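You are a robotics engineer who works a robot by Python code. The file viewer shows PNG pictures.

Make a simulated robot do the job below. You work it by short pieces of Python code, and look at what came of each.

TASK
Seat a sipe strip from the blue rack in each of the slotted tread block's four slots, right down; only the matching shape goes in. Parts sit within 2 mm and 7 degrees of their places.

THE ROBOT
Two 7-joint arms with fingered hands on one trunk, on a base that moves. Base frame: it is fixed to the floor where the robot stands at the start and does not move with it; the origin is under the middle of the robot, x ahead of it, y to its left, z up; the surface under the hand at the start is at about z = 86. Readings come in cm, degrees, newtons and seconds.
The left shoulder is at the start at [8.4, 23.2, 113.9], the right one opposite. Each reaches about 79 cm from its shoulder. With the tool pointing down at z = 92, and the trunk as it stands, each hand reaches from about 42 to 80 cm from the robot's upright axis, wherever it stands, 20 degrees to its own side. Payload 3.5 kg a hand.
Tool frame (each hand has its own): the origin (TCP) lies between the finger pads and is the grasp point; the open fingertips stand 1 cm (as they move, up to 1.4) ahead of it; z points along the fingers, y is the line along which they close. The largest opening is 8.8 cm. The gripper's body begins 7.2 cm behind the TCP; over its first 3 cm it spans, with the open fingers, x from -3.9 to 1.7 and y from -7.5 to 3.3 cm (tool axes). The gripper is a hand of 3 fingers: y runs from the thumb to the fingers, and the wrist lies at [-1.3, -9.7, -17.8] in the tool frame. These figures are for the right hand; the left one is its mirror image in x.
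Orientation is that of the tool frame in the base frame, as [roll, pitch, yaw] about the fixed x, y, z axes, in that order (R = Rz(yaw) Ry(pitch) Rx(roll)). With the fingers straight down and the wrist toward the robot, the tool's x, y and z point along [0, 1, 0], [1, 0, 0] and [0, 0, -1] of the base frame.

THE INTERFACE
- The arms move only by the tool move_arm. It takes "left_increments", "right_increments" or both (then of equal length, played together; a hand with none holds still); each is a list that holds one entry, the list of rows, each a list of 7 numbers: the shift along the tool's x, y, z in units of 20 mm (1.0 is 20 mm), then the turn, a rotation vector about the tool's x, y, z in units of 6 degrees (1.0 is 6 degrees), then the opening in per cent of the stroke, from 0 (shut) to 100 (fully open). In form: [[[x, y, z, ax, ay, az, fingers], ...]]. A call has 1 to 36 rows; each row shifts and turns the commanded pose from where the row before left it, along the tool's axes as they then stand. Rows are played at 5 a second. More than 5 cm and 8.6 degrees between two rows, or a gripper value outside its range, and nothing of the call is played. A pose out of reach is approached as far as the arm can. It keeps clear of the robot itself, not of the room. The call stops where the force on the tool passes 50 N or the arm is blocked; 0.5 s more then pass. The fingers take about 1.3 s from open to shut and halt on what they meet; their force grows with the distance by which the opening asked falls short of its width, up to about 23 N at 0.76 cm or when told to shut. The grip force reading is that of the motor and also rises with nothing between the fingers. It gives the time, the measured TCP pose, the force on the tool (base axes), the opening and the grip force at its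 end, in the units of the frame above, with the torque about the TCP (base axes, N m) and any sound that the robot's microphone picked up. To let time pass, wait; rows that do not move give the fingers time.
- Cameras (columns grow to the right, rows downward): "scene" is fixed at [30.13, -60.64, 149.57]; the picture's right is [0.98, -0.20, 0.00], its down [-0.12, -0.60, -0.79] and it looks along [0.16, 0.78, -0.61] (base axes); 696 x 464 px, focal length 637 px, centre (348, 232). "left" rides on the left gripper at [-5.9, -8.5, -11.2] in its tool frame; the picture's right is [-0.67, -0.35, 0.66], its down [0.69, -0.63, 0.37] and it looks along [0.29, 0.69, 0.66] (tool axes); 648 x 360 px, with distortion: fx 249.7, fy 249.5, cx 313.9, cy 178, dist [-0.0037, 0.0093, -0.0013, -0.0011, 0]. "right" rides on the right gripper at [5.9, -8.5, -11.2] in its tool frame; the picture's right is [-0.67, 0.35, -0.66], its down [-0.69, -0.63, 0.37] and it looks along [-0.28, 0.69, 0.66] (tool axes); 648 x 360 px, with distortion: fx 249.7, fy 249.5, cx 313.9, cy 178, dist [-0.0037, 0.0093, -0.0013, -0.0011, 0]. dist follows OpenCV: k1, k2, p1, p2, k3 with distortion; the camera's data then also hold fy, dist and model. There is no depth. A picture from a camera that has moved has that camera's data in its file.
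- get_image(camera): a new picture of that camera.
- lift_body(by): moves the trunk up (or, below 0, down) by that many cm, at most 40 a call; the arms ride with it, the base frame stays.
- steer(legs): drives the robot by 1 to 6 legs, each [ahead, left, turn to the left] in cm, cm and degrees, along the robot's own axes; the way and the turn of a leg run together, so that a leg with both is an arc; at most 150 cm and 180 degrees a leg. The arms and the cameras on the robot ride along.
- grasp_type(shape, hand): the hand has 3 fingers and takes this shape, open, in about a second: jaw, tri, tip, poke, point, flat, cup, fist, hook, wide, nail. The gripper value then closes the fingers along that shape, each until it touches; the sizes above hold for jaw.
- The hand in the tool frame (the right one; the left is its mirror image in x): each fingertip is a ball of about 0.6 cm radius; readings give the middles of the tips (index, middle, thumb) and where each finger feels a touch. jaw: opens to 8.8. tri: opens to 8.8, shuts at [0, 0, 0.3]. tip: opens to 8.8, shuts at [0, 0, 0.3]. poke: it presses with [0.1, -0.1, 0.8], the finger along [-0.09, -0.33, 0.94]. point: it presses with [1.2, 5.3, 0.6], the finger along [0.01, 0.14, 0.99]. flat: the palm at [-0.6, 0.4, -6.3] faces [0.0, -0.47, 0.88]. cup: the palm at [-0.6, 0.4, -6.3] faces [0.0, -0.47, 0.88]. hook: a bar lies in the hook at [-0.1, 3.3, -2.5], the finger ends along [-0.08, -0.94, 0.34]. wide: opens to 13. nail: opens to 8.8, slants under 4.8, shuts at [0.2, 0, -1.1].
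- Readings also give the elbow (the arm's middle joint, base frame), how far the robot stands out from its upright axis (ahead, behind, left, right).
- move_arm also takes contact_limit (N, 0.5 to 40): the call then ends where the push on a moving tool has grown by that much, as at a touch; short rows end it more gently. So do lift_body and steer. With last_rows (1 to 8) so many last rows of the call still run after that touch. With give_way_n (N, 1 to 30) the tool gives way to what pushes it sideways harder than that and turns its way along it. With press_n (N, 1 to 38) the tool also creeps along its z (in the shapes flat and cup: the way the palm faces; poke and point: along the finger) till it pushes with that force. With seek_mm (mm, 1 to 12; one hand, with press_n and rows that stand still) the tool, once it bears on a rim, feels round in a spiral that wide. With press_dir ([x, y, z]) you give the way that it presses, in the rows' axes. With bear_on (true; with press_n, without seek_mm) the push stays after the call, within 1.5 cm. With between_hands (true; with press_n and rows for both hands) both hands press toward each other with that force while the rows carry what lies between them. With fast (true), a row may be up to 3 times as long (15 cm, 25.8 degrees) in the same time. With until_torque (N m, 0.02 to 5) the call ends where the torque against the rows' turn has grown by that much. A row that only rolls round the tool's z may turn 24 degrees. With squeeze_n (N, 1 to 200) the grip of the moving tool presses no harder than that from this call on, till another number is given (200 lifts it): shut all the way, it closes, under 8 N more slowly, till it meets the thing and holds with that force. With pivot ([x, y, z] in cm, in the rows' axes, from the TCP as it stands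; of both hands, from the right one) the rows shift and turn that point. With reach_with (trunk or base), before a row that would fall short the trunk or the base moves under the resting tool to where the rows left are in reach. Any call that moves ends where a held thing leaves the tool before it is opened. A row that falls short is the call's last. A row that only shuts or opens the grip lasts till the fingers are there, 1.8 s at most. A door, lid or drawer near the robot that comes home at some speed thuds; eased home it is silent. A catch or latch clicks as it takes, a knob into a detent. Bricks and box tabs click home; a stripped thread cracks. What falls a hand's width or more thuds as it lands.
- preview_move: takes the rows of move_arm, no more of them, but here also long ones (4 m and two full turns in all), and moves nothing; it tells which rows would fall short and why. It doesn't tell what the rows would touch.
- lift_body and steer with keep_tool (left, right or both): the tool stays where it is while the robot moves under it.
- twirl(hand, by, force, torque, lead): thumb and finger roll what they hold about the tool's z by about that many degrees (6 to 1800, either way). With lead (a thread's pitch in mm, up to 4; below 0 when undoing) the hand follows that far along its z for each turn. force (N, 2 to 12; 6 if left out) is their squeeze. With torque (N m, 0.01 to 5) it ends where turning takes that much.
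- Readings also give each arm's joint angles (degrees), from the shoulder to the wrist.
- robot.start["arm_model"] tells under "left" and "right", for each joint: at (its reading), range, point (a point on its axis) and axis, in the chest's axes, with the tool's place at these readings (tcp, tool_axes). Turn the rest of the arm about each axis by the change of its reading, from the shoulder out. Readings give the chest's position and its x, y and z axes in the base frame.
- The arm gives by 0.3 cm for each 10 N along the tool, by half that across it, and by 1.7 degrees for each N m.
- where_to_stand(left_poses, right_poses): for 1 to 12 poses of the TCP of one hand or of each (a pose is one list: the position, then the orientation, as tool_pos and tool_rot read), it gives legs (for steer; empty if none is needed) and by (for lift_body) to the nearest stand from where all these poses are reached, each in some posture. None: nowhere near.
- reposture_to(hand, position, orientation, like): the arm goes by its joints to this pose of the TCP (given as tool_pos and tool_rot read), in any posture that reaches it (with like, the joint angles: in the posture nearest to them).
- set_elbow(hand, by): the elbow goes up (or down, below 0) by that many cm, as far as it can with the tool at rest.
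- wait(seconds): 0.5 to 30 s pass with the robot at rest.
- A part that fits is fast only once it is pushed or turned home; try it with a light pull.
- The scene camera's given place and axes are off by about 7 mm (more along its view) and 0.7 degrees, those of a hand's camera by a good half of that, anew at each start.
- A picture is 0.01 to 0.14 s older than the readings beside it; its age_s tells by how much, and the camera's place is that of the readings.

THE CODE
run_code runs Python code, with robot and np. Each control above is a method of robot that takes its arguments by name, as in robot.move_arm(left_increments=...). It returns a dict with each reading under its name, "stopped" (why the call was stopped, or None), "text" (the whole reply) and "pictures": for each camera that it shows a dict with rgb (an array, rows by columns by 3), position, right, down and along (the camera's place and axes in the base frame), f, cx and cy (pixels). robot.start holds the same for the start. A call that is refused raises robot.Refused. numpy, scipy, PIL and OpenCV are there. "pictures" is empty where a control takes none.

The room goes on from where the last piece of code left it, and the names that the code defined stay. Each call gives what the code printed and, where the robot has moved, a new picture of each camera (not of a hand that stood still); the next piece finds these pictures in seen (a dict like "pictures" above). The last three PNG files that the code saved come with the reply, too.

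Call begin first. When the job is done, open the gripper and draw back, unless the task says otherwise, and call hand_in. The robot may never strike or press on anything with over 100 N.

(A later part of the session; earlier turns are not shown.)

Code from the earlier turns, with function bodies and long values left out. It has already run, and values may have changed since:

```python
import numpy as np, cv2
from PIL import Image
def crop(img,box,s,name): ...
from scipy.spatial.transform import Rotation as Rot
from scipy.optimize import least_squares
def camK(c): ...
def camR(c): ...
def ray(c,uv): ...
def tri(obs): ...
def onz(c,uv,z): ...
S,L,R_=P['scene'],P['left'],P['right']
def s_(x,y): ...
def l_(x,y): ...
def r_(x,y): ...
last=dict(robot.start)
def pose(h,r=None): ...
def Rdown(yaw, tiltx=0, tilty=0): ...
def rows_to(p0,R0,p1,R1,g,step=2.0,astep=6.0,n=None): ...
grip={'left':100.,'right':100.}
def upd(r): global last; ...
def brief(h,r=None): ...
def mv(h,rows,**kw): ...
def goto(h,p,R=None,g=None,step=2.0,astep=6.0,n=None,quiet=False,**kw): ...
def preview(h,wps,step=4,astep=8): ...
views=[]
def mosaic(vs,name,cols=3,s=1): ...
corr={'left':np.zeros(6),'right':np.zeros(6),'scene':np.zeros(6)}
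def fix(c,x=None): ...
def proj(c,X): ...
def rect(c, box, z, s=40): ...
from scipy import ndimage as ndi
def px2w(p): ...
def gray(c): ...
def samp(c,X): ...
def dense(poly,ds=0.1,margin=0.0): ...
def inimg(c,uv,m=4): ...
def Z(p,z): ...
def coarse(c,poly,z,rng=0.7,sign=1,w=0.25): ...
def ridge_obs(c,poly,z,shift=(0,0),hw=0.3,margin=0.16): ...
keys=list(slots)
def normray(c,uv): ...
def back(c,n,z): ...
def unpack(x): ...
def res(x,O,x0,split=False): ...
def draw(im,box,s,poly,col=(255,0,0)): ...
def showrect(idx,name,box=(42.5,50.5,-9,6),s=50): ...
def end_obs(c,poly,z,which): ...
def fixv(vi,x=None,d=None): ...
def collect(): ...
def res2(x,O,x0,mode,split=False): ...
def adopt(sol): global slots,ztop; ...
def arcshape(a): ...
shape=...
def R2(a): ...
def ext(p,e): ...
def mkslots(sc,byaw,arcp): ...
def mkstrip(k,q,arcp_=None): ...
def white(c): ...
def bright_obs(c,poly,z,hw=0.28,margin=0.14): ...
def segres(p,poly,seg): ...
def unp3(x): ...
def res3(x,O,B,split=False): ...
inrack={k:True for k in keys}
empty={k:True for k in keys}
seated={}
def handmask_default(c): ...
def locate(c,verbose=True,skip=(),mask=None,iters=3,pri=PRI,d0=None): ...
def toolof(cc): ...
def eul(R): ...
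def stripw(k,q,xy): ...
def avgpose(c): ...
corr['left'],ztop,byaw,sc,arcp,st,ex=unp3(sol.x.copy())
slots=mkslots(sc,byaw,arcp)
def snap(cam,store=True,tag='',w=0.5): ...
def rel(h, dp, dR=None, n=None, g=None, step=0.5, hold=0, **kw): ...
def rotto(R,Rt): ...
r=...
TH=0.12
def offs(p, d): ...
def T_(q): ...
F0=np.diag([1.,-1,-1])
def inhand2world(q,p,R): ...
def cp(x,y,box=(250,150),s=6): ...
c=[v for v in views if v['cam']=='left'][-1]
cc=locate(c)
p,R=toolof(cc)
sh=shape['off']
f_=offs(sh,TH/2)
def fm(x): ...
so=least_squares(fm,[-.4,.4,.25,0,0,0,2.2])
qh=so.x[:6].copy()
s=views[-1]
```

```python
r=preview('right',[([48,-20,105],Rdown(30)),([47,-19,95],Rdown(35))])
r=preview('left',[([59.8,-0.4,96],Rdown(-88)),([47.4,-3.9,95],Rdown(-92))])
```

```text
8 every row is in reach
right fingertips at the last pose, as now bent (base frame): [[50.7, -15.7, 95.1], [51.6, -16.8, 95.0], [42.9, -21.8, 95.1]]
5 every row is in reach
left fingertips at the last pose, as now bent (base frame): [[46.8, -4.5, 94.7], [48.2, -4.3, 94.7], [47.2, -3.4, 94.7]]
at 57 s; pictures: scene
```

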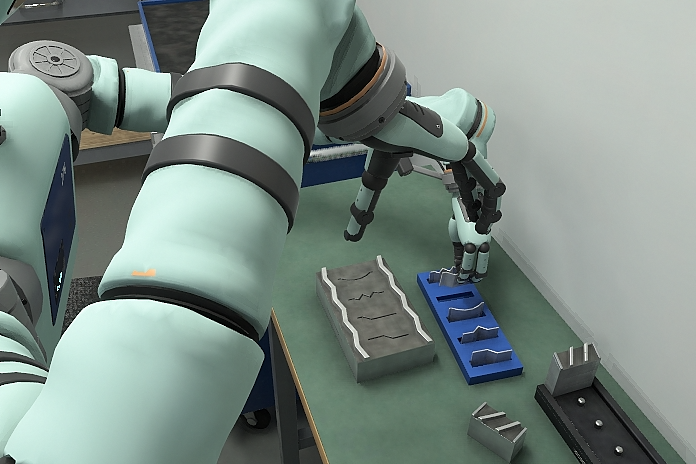

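```python
goto('left',[59.8,-0.4,95.5],step=0.7)
goto('right',[48,-20,105],Rdown(30),g=30,step=2.5)
goto('right',[47,-19,95.5],Rdown(35),step=1.5,contact_limit=5)
goto('left',[47.4,-3.9,95.5],Rdown(-92),step=1.2)
goto('left',[47.4,-3.9,93.6],Rdown(-92),step=0.6,contact_limit=3)
print(last['left_fingertips'],last.get('left_touch'))
cl=snap('left');cr=snap('right',w=0)
crop(cl['rgb'],(250,150,450,330),6,'a.png')
uv=proj(cr,[47,-3.5,91.5])[0];print(uv)
crop(cr['rgb'],(max(0,int(uv[0])-90),max(0,int(uv[1])-70),int(uv[0])+90,int(uv[1])+70),6,'b.png')
```

```text
left t 57.9 p [59.82, -0.43, 95.53] rot [-179.9, 0.0, 2.3] F [0.7, 0.7, -0.9] T [0.01, 0.02, 0.0] w 0.0 gf 7.5 stopped: None
right t 60.4 p [48.0, -19.96, 105.21] rot [-179.7, -0.1, 119.9] F [-0.3, 0.1, -0.4] T [-0.03, 0.02, 0.0] w 2.77 gf 0.1 stopped: None
right t 64.8 p [47.01, -19.03, 95.44] rot [179.6, -0.2, 125.1] F [-0.2, -0.6, 0.3] T [0.0, 0.0, -0.02] w 2.77 gf 0.1 stopped: None
left t 67.6 p [47.15, -3.98, 95.5] rot [179.7, 0.2, -2.3] F [-0.2, -0.3, 0.2] T [0.02, 0.01, 0.0] w 0.0 gf 7.3 stopped: None
left t 68.9 p [47.56, -3.96, 93.69] rot [-179.8, 0.0, -1.9] F [0.1, 0.0, 0.1] T [0.03, -0.04, -0.01] w 0.0 gf 6.7 stopped: None
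[[-0.47, 0.55, 0.29], [0.96, 0.41, 0.41], [0.01, -0.52, 0.31]] [[-0.55, 0.08, 0.31], [0.95, 0.04, 0.29], [0.02, -0.11, 0.33]]
[207.28119514  53.4111532 ]
at 69 s; pictures: scene, right, left, a.png, b.png
```

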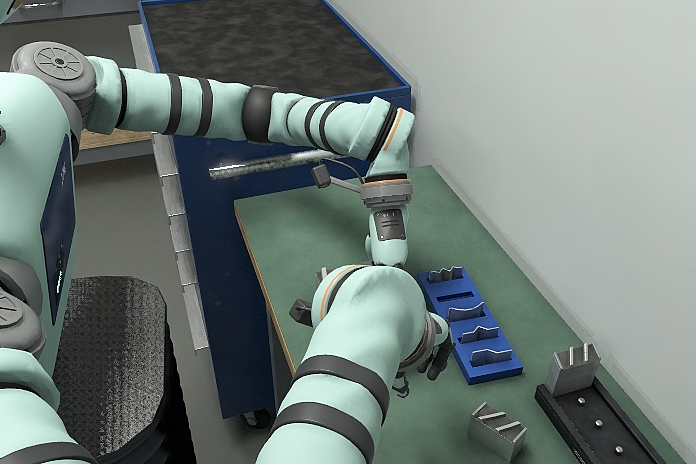

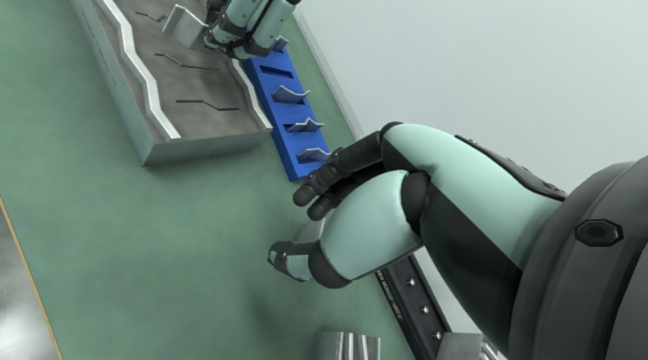

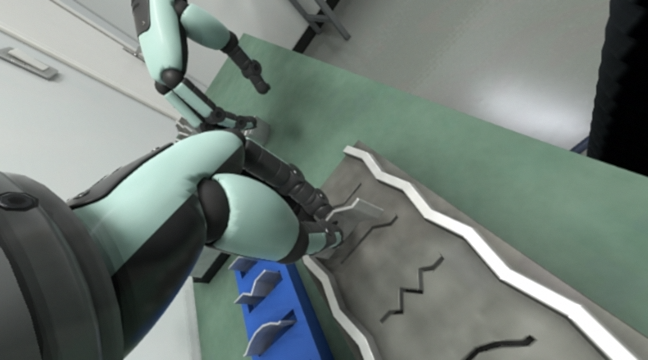

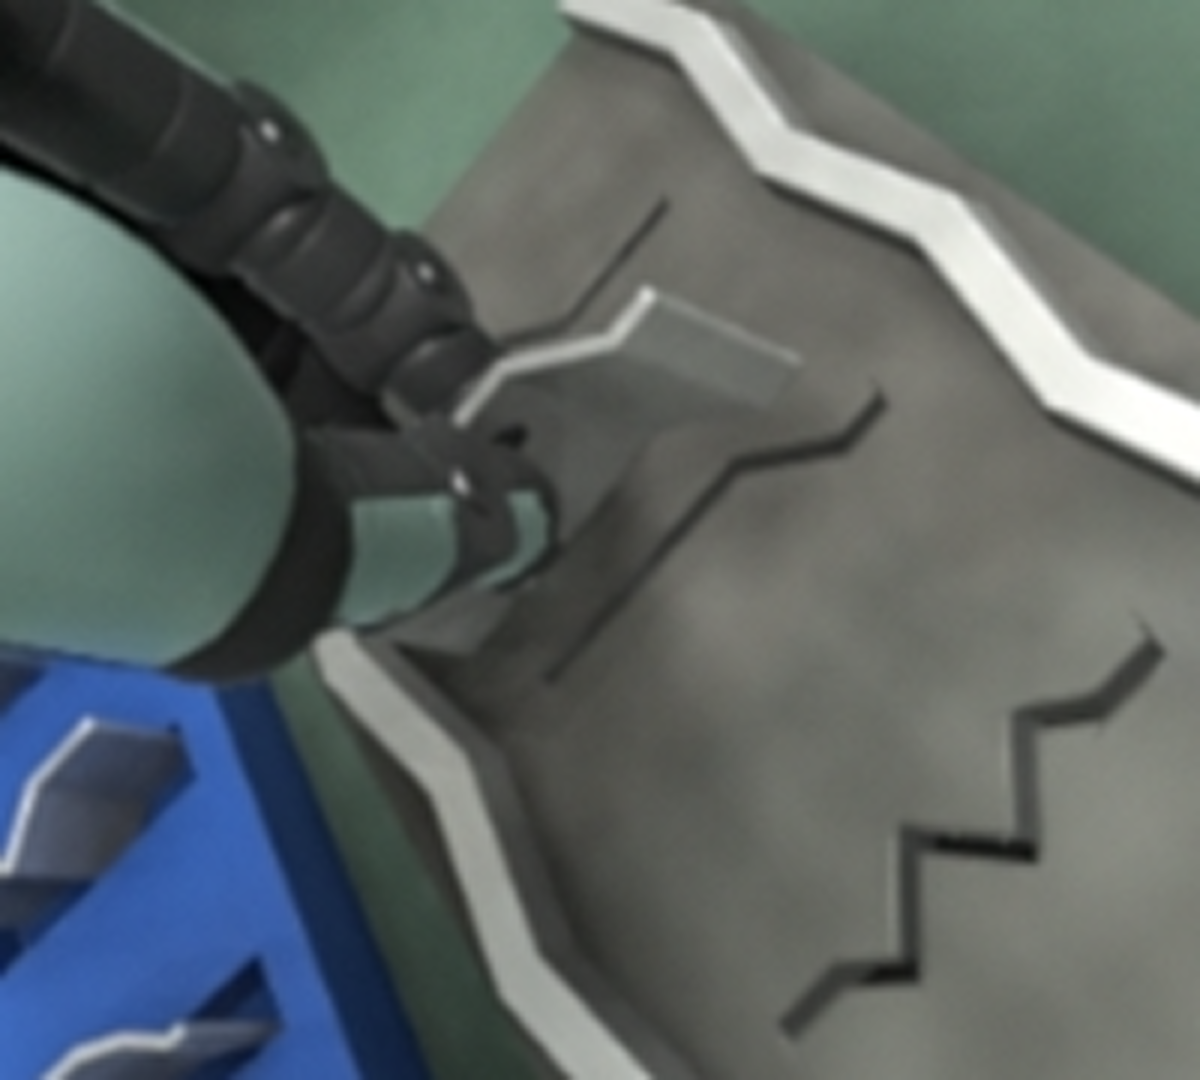

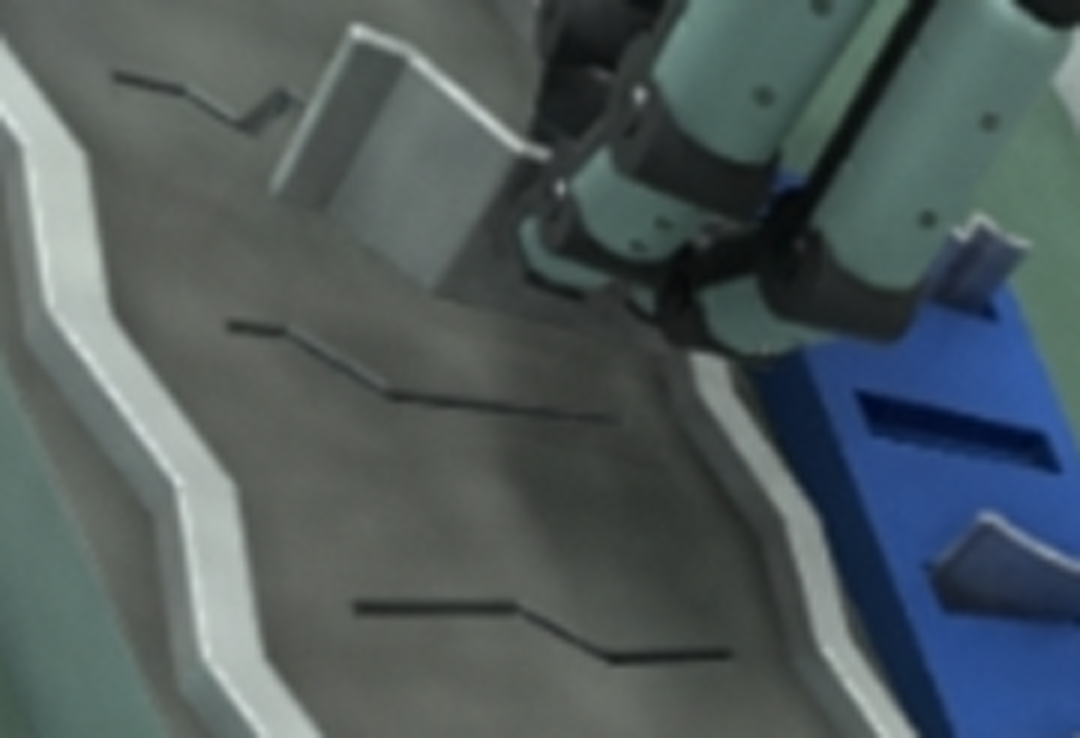

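```python
gray(cr);white(cr)
for k in ['off','mid']:print(k,coarse(cr,slots[k],ztop,1.0))
for k in ['arc','mid']:print(k,coarse(cr,mkstrip(k,st[k]),st[k][3],1.0,sign=-1))
def overlay(c,box,s,name=None,items=()):
    x0,y0,x1,y1=box
    im=cv2.resize(np.ascontiguousarray(c['rgb'][y0:y1,x0:x1]),None,fx=s,fy=s,interpolation=cv2.INTER_CUBIC)
    for X,col in items:
        X=np.array(X)
        uv=(proj(c,X) if X.shape[1]==3 else X);p=(uv-[x0,y0]+.5)*s-.5
        if X.shape[1]==3:cv2.polylines(im,[np.round(p*16).astype(np.int32)],False,col,1,cv2.LINE_AA,4)
        else:
            for q in p:cv2.circle(im,(int(round(q[0])),int(round(q[1]))),1,col,-1)
    if name:Image.fromarray(im).save(name)
    return im
def worlditems():
    it=[(Z(slots[k],ztop),(255,0,0)) for k in keys]
    it+=[(Z(mkstrip(k,st[k]),st[k][3]),(255,0,0)) for k in keys if inrack[k]]
    return it
overlay(cr,(110,0,350,180),5,'a.png',worlditems());
```

```text
off (np.float32(19.680626), array([-0.65,  0.4 ]))
mid (np.float32(38.07996), array([-0.6 ,  0.35]))
arc (np.float32(38.098873), array([-0.45,  0.45]))
mid (np.float32(26.921022), array([-0.5,  0.3]))
at 69 s; pictures: a.png
```

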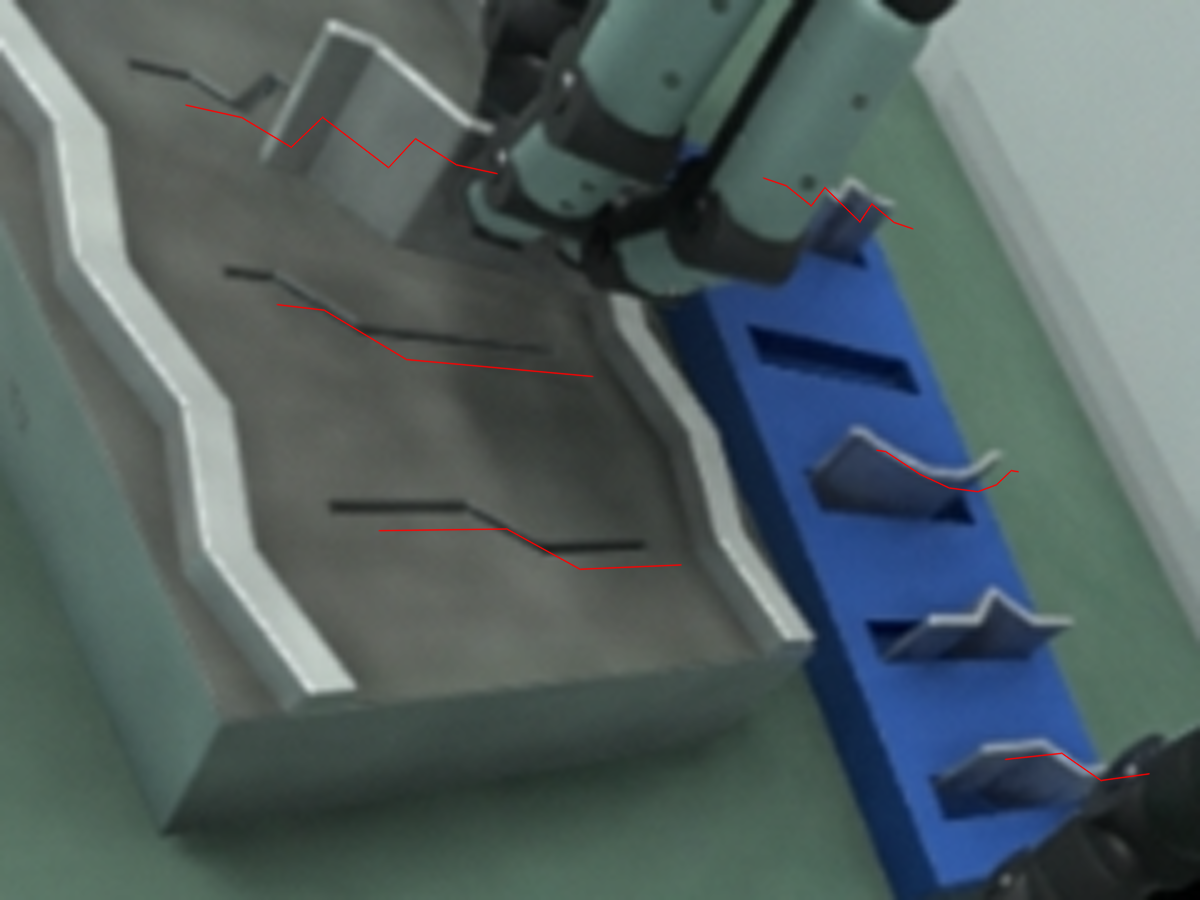

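```python
shape['vee']=np.array([(-2.5,-.4),(-1,-.4),(0,.4),(1,-.4),(2.5,-.4)])
st['vee']=(st['arc']+st['mid'])/2;inrack['vee']=True;empty['vee']=False
for it in range(2):
    Bv=[]
    for vi in [4,5,6,7,8,9,11]:
        c=fixv(vi);ob=bright_obs(c,mkstrip('vee',st['vee']),st['vee'][3])
        if len(ob)>10:Bv.append((c,np.array([o[0] for o in ob]),normray(c,[o[1] for o in ob])))
    def fv(x):
        sh=np.array([(-2.5,-.4),(-x[4],-.4),(0,.4),(x[4],-.4),(2.5,-.4)])@R2(x[2]).T+x[:2];rr=[]
        for c,seg,n in Bv:
            p,t=back(c,n,x[3]);rr.append(segres(p,sh,seg)*250/t)
        return np.concatenate(rr)
    so=least_squares(fv,np.r_[st['vee'],shape['vee'][3,0]],loss='cauchy',f_scale=.2);st['vee']=so.x[:4];a=so.x[4]
    shape['vee']=np.array([(-2.5,-.4),(-a,-.4),(0,.4),(a,-.4),(2.5,-.4)]);print(so.x.round(3),np.median(abs(so.fun)))
allk=keys+['vee']
def locate(c,verbose=True,skip=(),mask=None,iters=3,pri=None,d0=None):
    gray(c);white(c);d=np.zeros(6) if d0 is None else d0.copy()
    if pri is None:pri=np.array([.04,.04,.04,.07,.07,.07]) if c['cam']=='left' else np.array([.1,.1,.1,.2,.2,.2])
    for it in range(iters):
        cc=fix(c,corr[c['cam']]+d);obs=[]
        for k in allk:
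            L_=[]
            if empty[k] and ('slot',k) not in skip:L_.append((slots[k],ztop,ridge_obs(cc,slots[k],ztop,margin=.14),'slot '+k))
            if inrack[k] and ('rack',k) not in skip:
                p=mkstrip(k,st[k]);L_.append((p,st[k][3],bright_obs(cc,p,st[k][3],hw=0.28 if c['cam']=='left' else 0.42),'rack '+k))
            if k in seated and ('seat',k) not in skip:
                p=mkstrip(k,seated[k]);L_.append((p,seated[k][3],bright_obs(cc,p,seated[k][3],hw=0.28 if c['cam']=='left' else 0.35),'seat '+k))
            for p,z,ob,nm in L_:
                if mask is not None:ob=[o for o in ob if not mask[int(round(o[1][1])),int(round(o[1][0]))]]
                if len(ob)>=8:obs.append((p,z,np.array([o[0] for o in ob]),normray(cc,[o[1] for o in ob]),nm))
        def f(x,split=False):
            cc=fix(c,corr[c['cam']]+x);rr=[]
            for p,z,seg,n,nm in obs:
                q,t=back(cc,n,z);rr.append(segres(q,p,seg)*c['f']/t)
            return rr if split else np.concatenate(rr+[x/pri*0.15])
        d=least_squares(f,d,loss='cauchy',f_scale=0.6 if it==0 else 0.15).x
    if verbose:print('locate',c['cam'],d.round(3),[(o[4],len(r),round(float(np.median(np.abs(r))),2)) for o,r in zip(obs,f(d,True))])
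    cc=fix(c,corr[c['cam']]+d);cc['d']=d
    return cc
b5=dict(box=(110,0),s=5)
man=[(Z(slots['mid'][0],ztop),cp(330,506,**b5)),(Z(slots['mid'][1],ztop),cp(467,507,**b5)),(Z(slots['mid'][2],ztop),cp(542,549,**b5)),(Z(slots['mid'][3],ztop),cp(645,545,**b5)),
(Z(slots['off'][0],ztop),cp(224,271,**b5)),(Z(slots['off'][2],ztop),cp(362,329,**b5)),(Z(slots['zig'][0],ztop),cp(129,64,**b5)),(Z(slots['zig'][2],ztop),cp(238,106,**b5)),
(Z(mkstrip('vee',st['vee'])[2],st['vee'][3]),cp(994,593,**b5)),(Z(mkstrip('vee',st['vee'])[4],st['vee'][3]),cp(1072,622,**b5)),(Z(mkstrip('arc',st['arc'])[0],st['arc'][3]),cp(854,432,**b5))]
so=least_squares(lambda x:np.r_[np.concatenate([proj(fix(cr,x),X)[0]-uv for X,uv in man]),x*0.3],np.zeros(6));print(so.x.round(3),so.fun.round(1))
corr['right']=so.x.copy()
ccr=locate(cr,pri=np.ones(6)*.5);corr['right']+=ccr['d'];ccr=locate(cr)
ccl=locate(cl)
overlay(ccr,(110,0,350,180),5,'a.png',worlditems());
```

```text
[59.59  -7.936  1.92  89.277  1.006] 0.05712115197320124
[59.59  -7.935  1.921 89.279  1.007] 0.05778562645528168
[ 0.216  0.113  0.635 -0.029  0.466 -0.141] [-0.2 -0.  -0.4 -0.1  0.   0.   0.7  0.3 -0.1 -0.1 -0.2  0.2 -0.2 -0.4  0.6  0.5 -0.2 -0.5 -0.1 -0.1  0.   0.2  0.1  0.   0.2 -0.   0.1 -0. ]
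locate right [ 0.192 -0.096  0.014 -0.253 -0.358 -0.086] [('rack arc', 32, 0.11), ('slot zig', 20, 0.05), ('slot off', 35, 0.1), ('slot mid', 49, 0.11), ('rack mid', 39, 0.05), ('rack vee', 38, 0.37)]
locate right [ 0.004 -0.001  0.    -0.002 -0.007 -0.004] [('rack arc', 32, 0.11), ('slot zig', 20, 0.05), ('slot off', 35, 0.1), ('slot mid', 49, 0.11), ('rack mid', 39, 0.05), ('rack vee', 38, 0.37)]
locate left [ 0.05   0.04  -0.04   0.071 -0.18  -0.076] [('slot arc', 14, 0.03), ('rack arc', 38, 0.08), ('slot zig', 48, 0.07), ('slot off', 40, 0.05), ('slot mid', 20, 0.05), ('rack mid', 9, 0.1), ('rack vee', 42, 0.16)]
at 69 s; pictures: a.png
```

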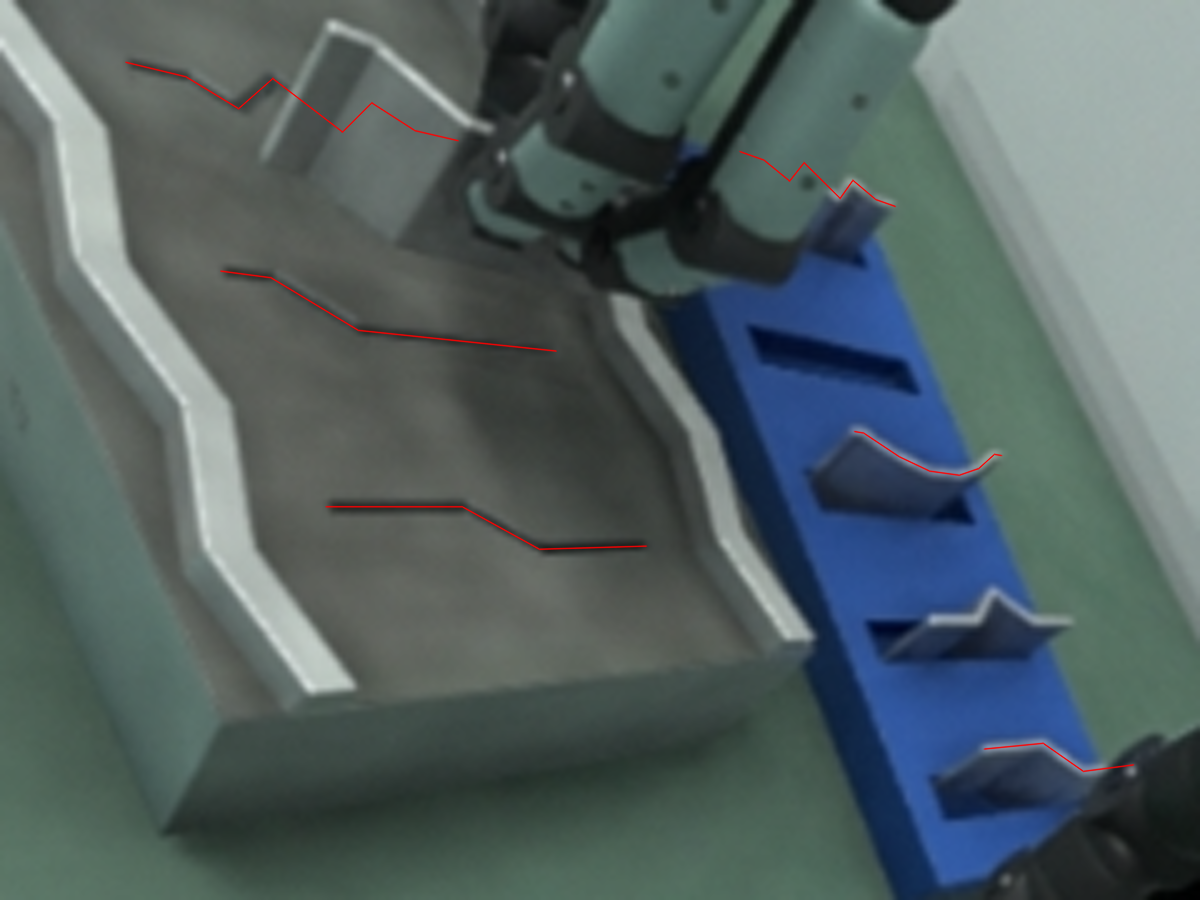

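```python
def imsamp(c,uv):return ndi.map_coordinates(gray(c),[uv[:,1],uv[:,0]],order=3,mode='nearest',prefilter=False) if False else ndi.map_coordinates(gray(c),[uv[:,1],uv[:,0]],order=1,mode='nearest')
def line_obs(c,A,B,kind,hw=3.5,mpx=2.0,thr=18):
    # A,B: world points; returns (fraction, pixel) of ridge/step points
    a,b=proj(c,[A,B]);l=np.linalg.norm(b-a)
    if l<2*mpx+0.5:return []
    t=(b-a)/l;n=np.array([-t[1],t[0]]);s=np.arange(-hw,hw+.01,0.25);out=[]
    for d in np.linspace(mpx,l-mpx,int(l-2*mpx)+1):
        p=a+t*d
        if not inimg(c,p[None],hw+1)[0]:continue
        g=np.mean([imsamp(c,p+e*t+s[:,None]*n) for e in ((-.5,0,.5) if kind=='ridge' else (-1.5,-.75,0,.75,1.5))],0)
        if kind=='ridge':
            j=g.argmax()
            if j<4 or j>len(s)-5:continue
            lo,hi=g[max(0,j-10):j].min(),g[j:j+11].min()
            if g[j]-max(lo,hi)<thr:continue
            ia=np.where(g[:j]<(g[j]+lo)/2)[0].max();ib=j+np.where(g[j:]<(g[j]+hi)/2)[0].min()
            sa=np.interp((g[j]+lo)/2,[g[ia],g[ia+1]],[s[ia],s[ia+1]]);sb=np.interp((g[j]+hi)/2,[g[ib],g[ib-1]],[s[ib],s[ib-1]])
            out.append(p+n*(sa+sb)/2)
        else:
            dg=np.abs(ndi.gaussian_filter1d(g,2,order=1,mode='nearest'))*4;j=dg.argmax()
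            if j<4 or j>len(s)-5 or dg[j]<thr:continue
            o=0.5*(dg[j-1]-dg[j+1])/(dg[j-1]-2*dg[j]+dg[j+1]);out.append(p+n*(s[j]+o*.25))
    return out
def striplines(k,H,side):
    sh=shape[k];f=offs(sh,side*TH/2);Ls=[]
    for i in range(len(sh)-1):Ls.append((np.r_[sh[i],0],np.r_[sh[i+1],0],'ridge','top%d'%i))
    Ls.append((np.r_[sh[0],0],np.r_[sh[0],-H],'ridge','end'))
    for i in range(len(sh)-1):Ls.append((np.r_[f[i],-H],np.r_[f[i+1],-H],'step','bot%d'%i))
    return Ls
def W(q,X):t,Q=T_(q);return np.atleast_2d(X)@Q.T+t
def stripitems(k,q,H,side):return [(W(q,[a,b]),(255,0,0)) for a,b,_,_ in striplines(k,H,side)]
def fitstrip(k,cams,q0,H,freeH=False,iters=3,usebot=True,verbose=True,hw0=3.5,prior=None):
    q=np.r_[q0,H]
    for it in range(iters):
        obs=[]
        for c in cams:
            side=1 if c['position'][1]>q[1] else -1
            for li,(a,b,kind,nm) in enumerate(striplines(k,q[6],side)):
                if kind=='step' and (not usebot or it==0):continue
                A,B=W(q,[a,b]);o=line_obs(c,A,B,kind,hw=(hw0 if it==0 else 3.0) if kind=='ridge' else 2.25,thr=(35 if nm!='end' else 10) if kind=='ridge' else 3.0)
                if len(o)>=2:obs.append((c,side,li,np.array(o),1.0 if nm[0]=='t' else (0.7 if nm=='end' else 0.4),nm))
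        def f(x,split=False):
            rr=[];LL={s:striplines(k,x[6] if freeH else H,s) for s in (1,-1)}
            for c,side,li,o,w,nm in obs:
                a,b=proj(c,W(x,LL[side][li][:2]));t=(b-a)/np.linalg.norm(b-a)
                rr.append(((o-a)@[-t[1],t[0]])*w)
            return rr if split else np.concatenate(rr+[(x-np.r_[q0,H])/np.array([.3,.3,.3,8,8,8,.3])*0.1])
        so=least_squares(f,q,loss='cauchy',f_scale=0.7 if it==0 else 0.15);q=so.x
    if verbose:
        print('strip',q.round(3),'sd',(np.sqrt(np.diag(np.linalg.inv(so.jac.T@so.jac)))*.2).round(3))
        if verbose>1:print([(o[0]['cam'][0],o[5],len(r),round(float(np.median(r/o[4])),2)) for o,r in zip(obs,f(q,True))])
    return q,obs
def q_of(t,Q):return np.r_[t,np.degrees(Rot.from_matrix(Q).as_rotvec())]
p,R=toolof(ccl);q0=q_of(*inhand2world(qh,p,R))
b6=dict(box=(117,0),s=6)
def fm(x):
    H=x[6];f1=offs(sh,TH/2);f2=offs(sh,-TH/2)
    Xl=np.array([[*sh[0],0],[*sh[1],0],[*sh[2],0],[*sh[0],-H]]);ul=np.array([cp(648,292),cp(612,338),cp(503,368),cp(800,361)])
    Xr=np.array([[*sh[0],0],[*sh[1],0],[*sh[2],0],[*sh[0],-H],[*f2[2],-H]]);ur=np.array([cp(356,30,**b6),cp(408,52,**b6),cp(520,150,**b6),cp(273,192,**b6),cp(434,291,**b6)])
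    return np.r_[(proj(ccl,W(x,Xl))-ul).ravel(),(proj(ccr,W(x,Xr))-ur).ravel()]
so=least_squares(fm,np.r_[q0,2.5]);print(so.x.round(2),so.fun.round(1))
q,obs=fitstrip('off',[ccl,ccr],so.x[:6],so.x[6],freeH=True,verbose=2)
def showfit(k,q,obs,cams,name='a.png',H_=None):
    ims=[]
    for c in cams:
        side=1 if c['position'][1]>q[1] else -1
        uv=proj(c,W(q,[0,0,-1.3]))[0];x0=int(max(0,uv[0]-60));y0=int(max(0,uv[1]-55))
        box=(x0,y0,x0+120,y0+110)
        ims.append(np.vstack([overlay(c,box,6),overlay(c,box,6,None,[(Z(slots[k],ztop),(0,255,255))]+stripitems(k,q,q[6] if H_ is None else H_,side)+[(o[3],(255,255,0)) for o in obs if o[0] is c])]))
    Image.fromarray(np.hstack(ims)).save(name)
showfit('off',q,obs,[ccl,ccr])
```

```text
[47.17 -3.57 94.    2.32  4.21  4.59  2.43] [ 0.3 -0.2 -0.7  0.6 -0.5  0.1 -0.3  0.1 -0.8  0.3 -0.   0.2 -0.1 -0.3 -0.2 -0.1 -0.4  0.1]
strip [47.18  -3.563 93.996  1.718  4.621  4.639  2.476] sd [0.004 0.006 0.006 0.192 0.191 0.153 0.011]
[('l', 'top0', 7, -0.28), ('l', 'top1', 15, 0.34), ('l', 'top2', 10, -0.03), ('l', 'end', 24, 0.02), ('l', 'bot0', 7, 0.65), ('l', 'bot1', 6, 0.04), ('l', 'bot2', 35, -0.05), ('r', 'top0', 7, -0.38), ('r', 'top1', 21, 0.02), ('r', 'top2', 4, -0.33), ('r', 'end', 27, -0.01), ('r', 'bot0', 6, -0.01), ('r', 'bot1', 15, -0.69), ('r', 'bot2', 25, 0.14)]
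at 69 s; pictures: a.png
```

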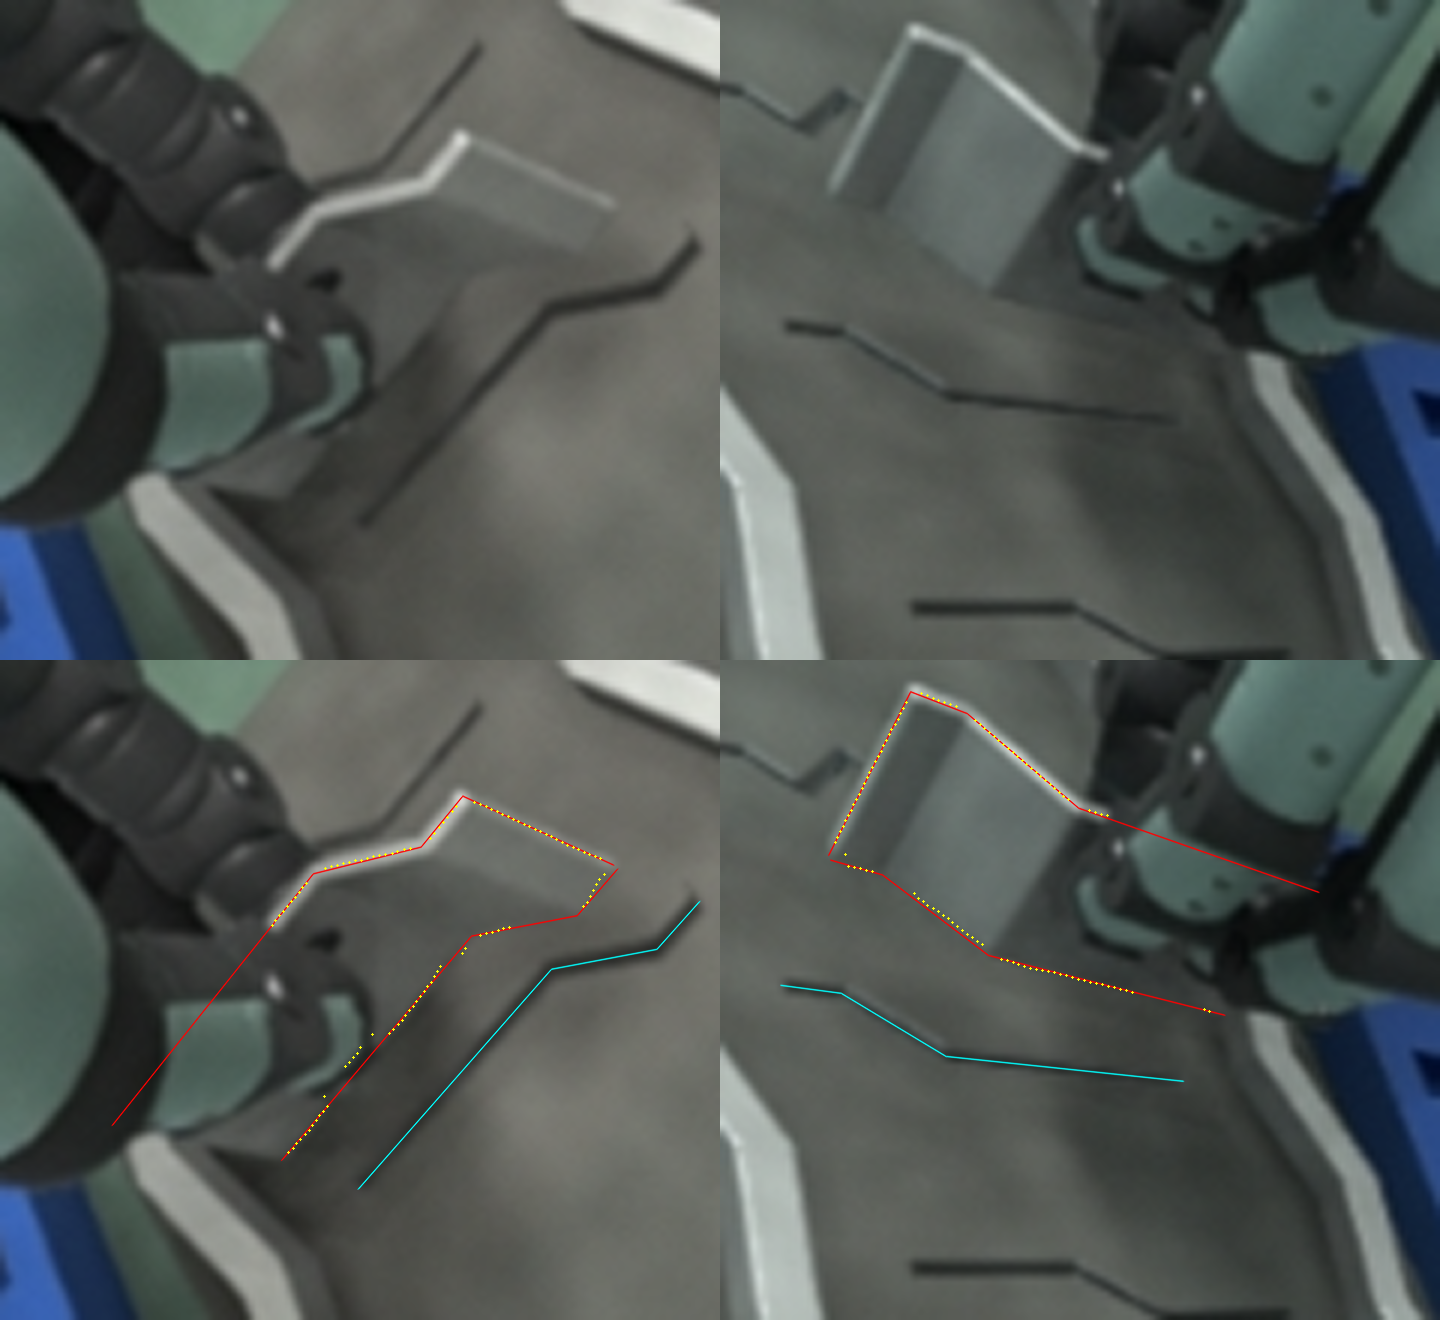

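```python
H=2.44
state={}
def measure(k,show=True,verbose=1,freeH=False,hw0=3.5,name='a.png'):
    global qh
    cl=snap('left');cr=snap('right',w=0)
    ccl=locate(cl,verbose=verbose>1);ccr=locate(cr,verbose=verbose>1,d0=state.get('dr'));state['dr']=ccr['d']
    p,R=toolof(ccl);q0=q_of(*inhand2world(qh,p,R))
    q,obs=fitstrip(k,[ccl,ccr],q0,H,freeH=freeH,verbose=verbose if verbose>1 else 0,hw0=hw0)
    t,Q=T_(q);qh=q_of(F0.T@R.T@(t-p),F0.T@R.T@Q)
    state.update(p=p,R=R,q=q,ccl=ccl,ccr=ccr,obs=obs)
    Rb=Rot.from_euler('z',byaw,degrees=True).as_matrix()
    b=(W(q,[[0,0,-H],[*shape[k][0],-H],[*shape[k][-1],-H]])-np.r_[sc[k],ztop])@Rb-np.array([[0,0,0],[*shape[k][0],0],[*shape[k][-1],0]])
    ang=np.degrees(Rot.from_matrix(Rb.T@Q).as_rotvec())
    state['b']=b;state['ang']=ang
    print('bottom mid',b[0].round(3),'near',b[1].round(3),'far',b[2].round(3),'ang',ang.round(2),'| inhand',qh.round(2),'tool',p.round(3),eul(R))
    if show:showfit(k,q,obs,[ccl,ccr],name,H_=q[6] if freeH else H)
def servo(k,h,off=(0,0),ang=(0,0,0),gain=1.0,step=0.3,**kw):
    Rb=Rot.from_euler('z',byaw,degrees=True).as_matrix()
    t,Q=T_(state['q']);Qt=Rb@Rot.from_rotvec(np.radians(ang)).as_matrix()
    bt=np.r_[sc[k],ztop+h]+Rb@np.r_[off,0];tt=bt+Qt@[0,0,H]
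    D=Qt@Q.T;pn=tt+D@(state['p']-t)
    dp=(pn-state['p'])*gain;dR=np.degrees(Rot.from_matrix(D).as_rotvec())*gain
    print('servo',dp.round(3),dR.round(2))
    return rel('left',dp,dR,step=step,**kw)
t,Q=T_(q);p,R=toolof(ccl);qh=q_of(F0.T@R.T@(t-p),F0.T@R.T@Q);state.update(p=p,R=R,q=q)
servo('off',0.5,contact_limit=2.5)
measure('off',verbose=2,freeH=True)
```

```text
servo [-0.157  0.036 -1.295] [-1.43 -4.72  2.48]
left t 70.9 p [47.35, -3.76, 92.36] rot [178.5, -4.6, 0.6] F [-0.2, -0.7, -0.2] T [-0.04, 0.0, -0.01] w 0.0 gf 7.1 stopped: None
locate left [ 0.058 -0.003 -0.032  0.073 -0.233 -0.042] [('rack arc', 37, 0.12), ('slot zig', 48, 0.09), ('slot off', 30, 0.25), ('slot mid', 29, 0.06), ('rack vee', 35, 0.14)]
locate right [-0.095  0.019 -0.027  0.02   0.184  0.088] [('rack arc', 37, 0.22), ('slot zig', 30, 0.16), ('rack zig', 12, 0.2), ('slot off', 9, 0.03), ('slot mid', 49, 0.07), ('rack mid', 38, 0.06), ('rack vee', 45, 0.28)]
strip [47.007 -3.481 92.61  -0.029  0.364  5.981  2.464] sd [0.004 0.007 0.007 0.199 0.207 0.205 0.013]
[('l', 'top0', 7, 0.03), ('l', 'top1', 15, 0.07), ('l', 'top2', 10, -0.18), ('l', 'end', 20, 0.04), ('l', 'bot0', 7, -0.53), ('l', 'bot1', 7, -0.01), ('l', 'bot2', 22, 0.2), ('r', 'top0', 6, -0.14), ('r', 'top1', 19, 0.02), ('r', 'top2', 3, -0.43), ('r', 'end', 23, -0.02), ('r', 'bot0', 5, 0.3), ('r', 'bot1', 13, -0.55), ('r', 'bot2', 23, 0.11)]
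bottom mid [0.015 0.05  0.447] near [0.023 0.1   0.462] far [0.006 0.001 0.431] ang [-0.01  0.36 -1.14] | inhand [-0.38  0.29  0.36  1.89  4.87  5.39] tool [47.416 -3.775 92.294] [178.29  -4.59   0.67]
at 71 s; pictures: scene, left, a.png
```

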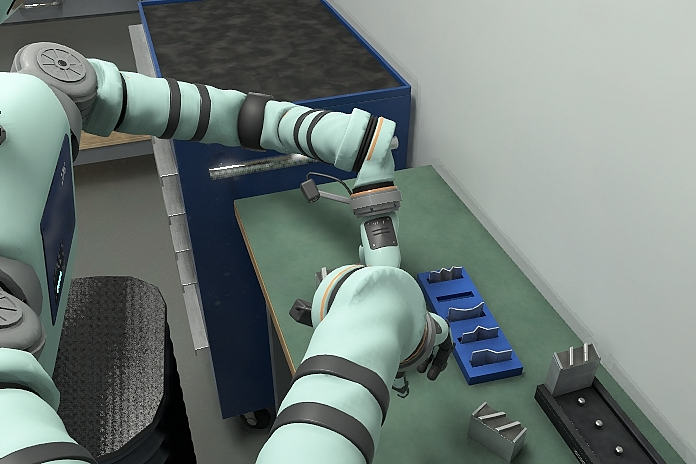

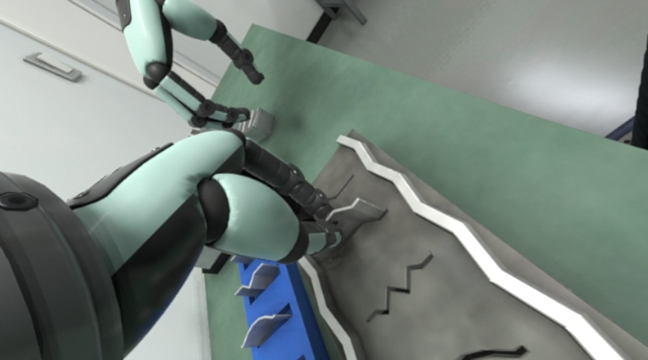

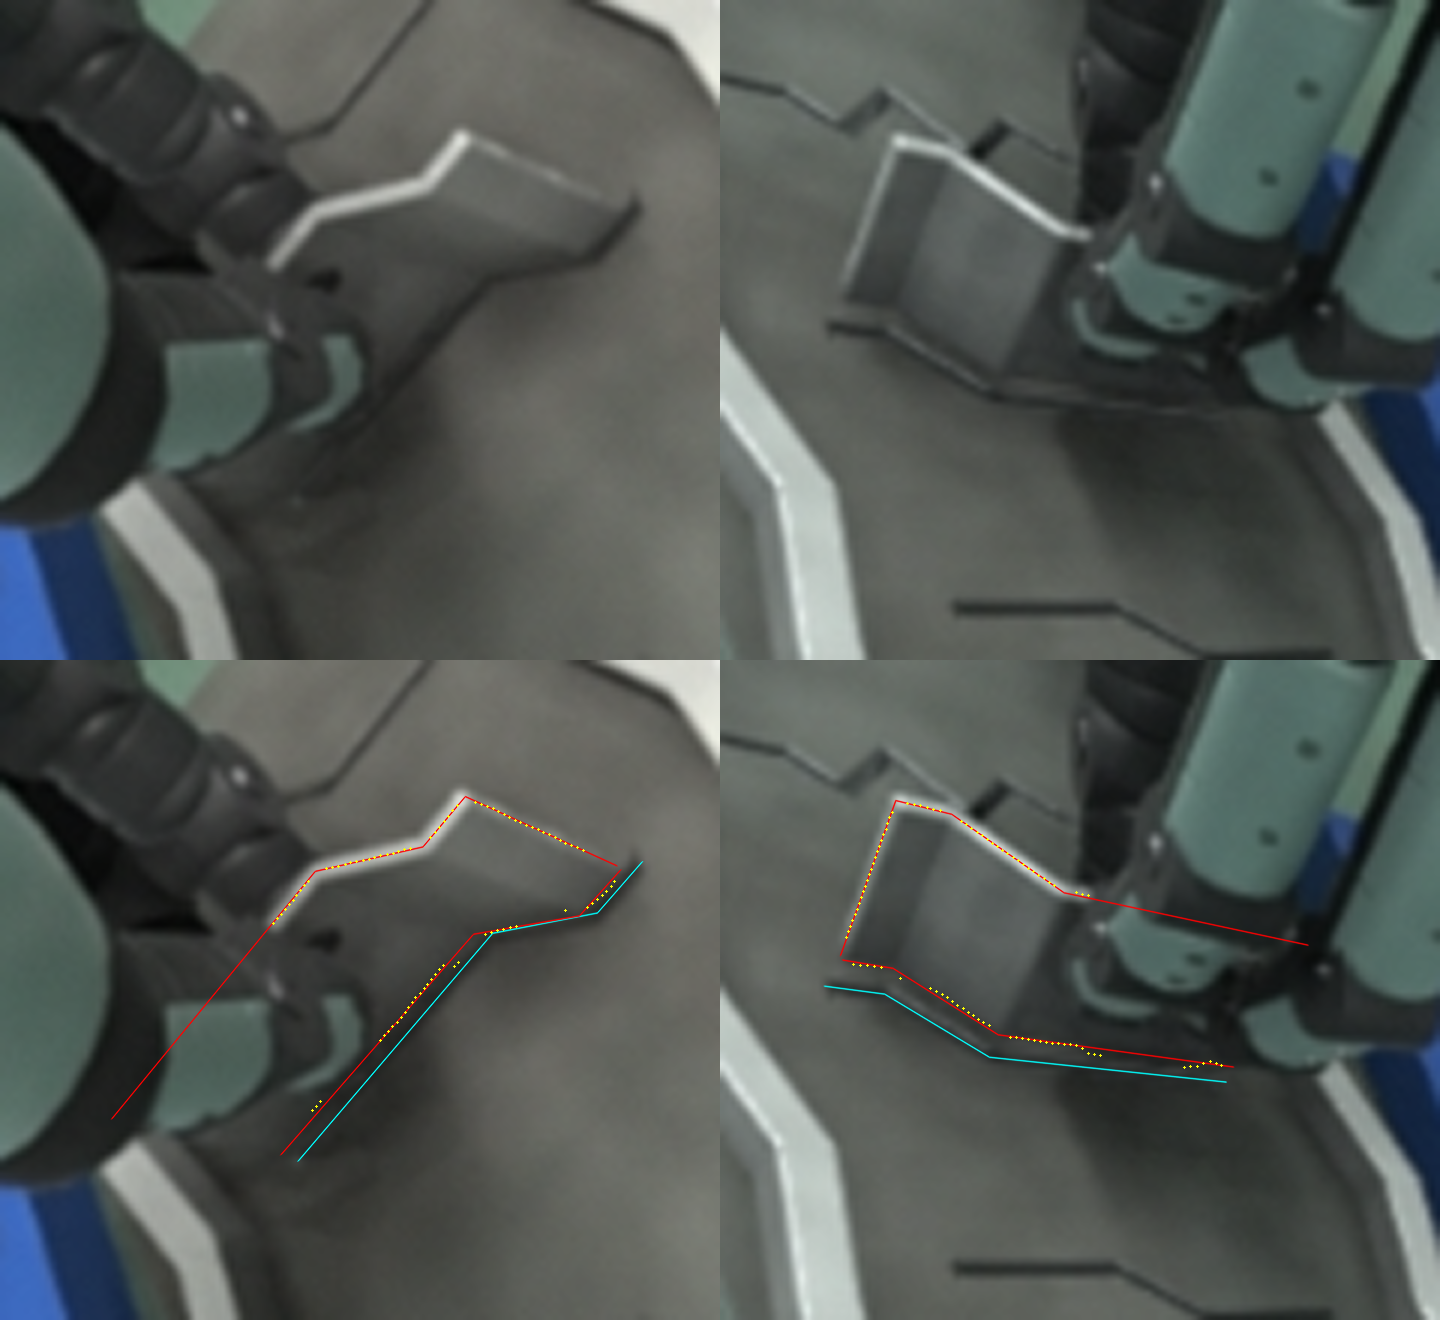

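```python
servo('off',0.25,ang=(0,-1.5,-0.3),contact_limit=2.5)
measure('off',verbose=2)
```

```text
servo [-0.073 -0.054 -0.185] [ 0.22 -1.85  0.84]
left t 71.9 p [47.34, -3.8, 92.16] rot [178.7, -6.5, 1.6] F [1.6, 0.3, 0.1] T [0.02, -0.03, 0.0] w 0.0 gf 6.8 stopped: None
locate left [ 0.088  0.017 -0.03   0.082 -0.197 -0.037] [('rack arc', 36, 0.14), ('slot zig', 48, 0.14), ('slot off', 30, 0.2), ('slot mid', 28, 0.08), ('rack vee', 35, 0.1)]
locate right [-0.086  0.006 -0.046 -0.02   0.167  0.044] [('rack arc', 39, 0.18), ('slot zig', 30, 0.09), ('rack zig', 13, 0.27), ('slot mid', 49, 0.09), ('rack mid', 38, 0.08), ('rack vee', 39, 0.34)]
strip [46.974 -3.526 92.427 -0.079 -1.116  6.896  2.44 ] sd [0.004 0.006 0.006 0.182 0.186 0.177 0.6  ]
[('l', 'top0', 7, -0.02), ('l', 'top1', 15, 0.12), ('l', 'top2', 10, -0.03), ('l', 'end', 16, 0.07), ('l', 'bot0', 7, 0.1), ('l', 'bot1', 7, -0.1), ('l', 'bot2', 27, -0.09), ('r', 'top0', 6, -0.1), ('r', 'top1', 19, 0.03), ('r', 'top2', 3, -0.55), ('r', 'end', 18, -0.06), ('r', 'bot2', 30, 0.21)]
bottom mid [0.039 0.004 0.264] near [0.041 0.013 0.215] far [ 0.037 -0.006  0.314] ang [-0.15 -1.11 -0.22] | inhand [-0.37  0.28  0.34  1.83  5.41  5.29] tool [47.392 -3.806 92.144] [178.37  -6.6    1.69]
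at 72 s; pictures: scene, a.png
```

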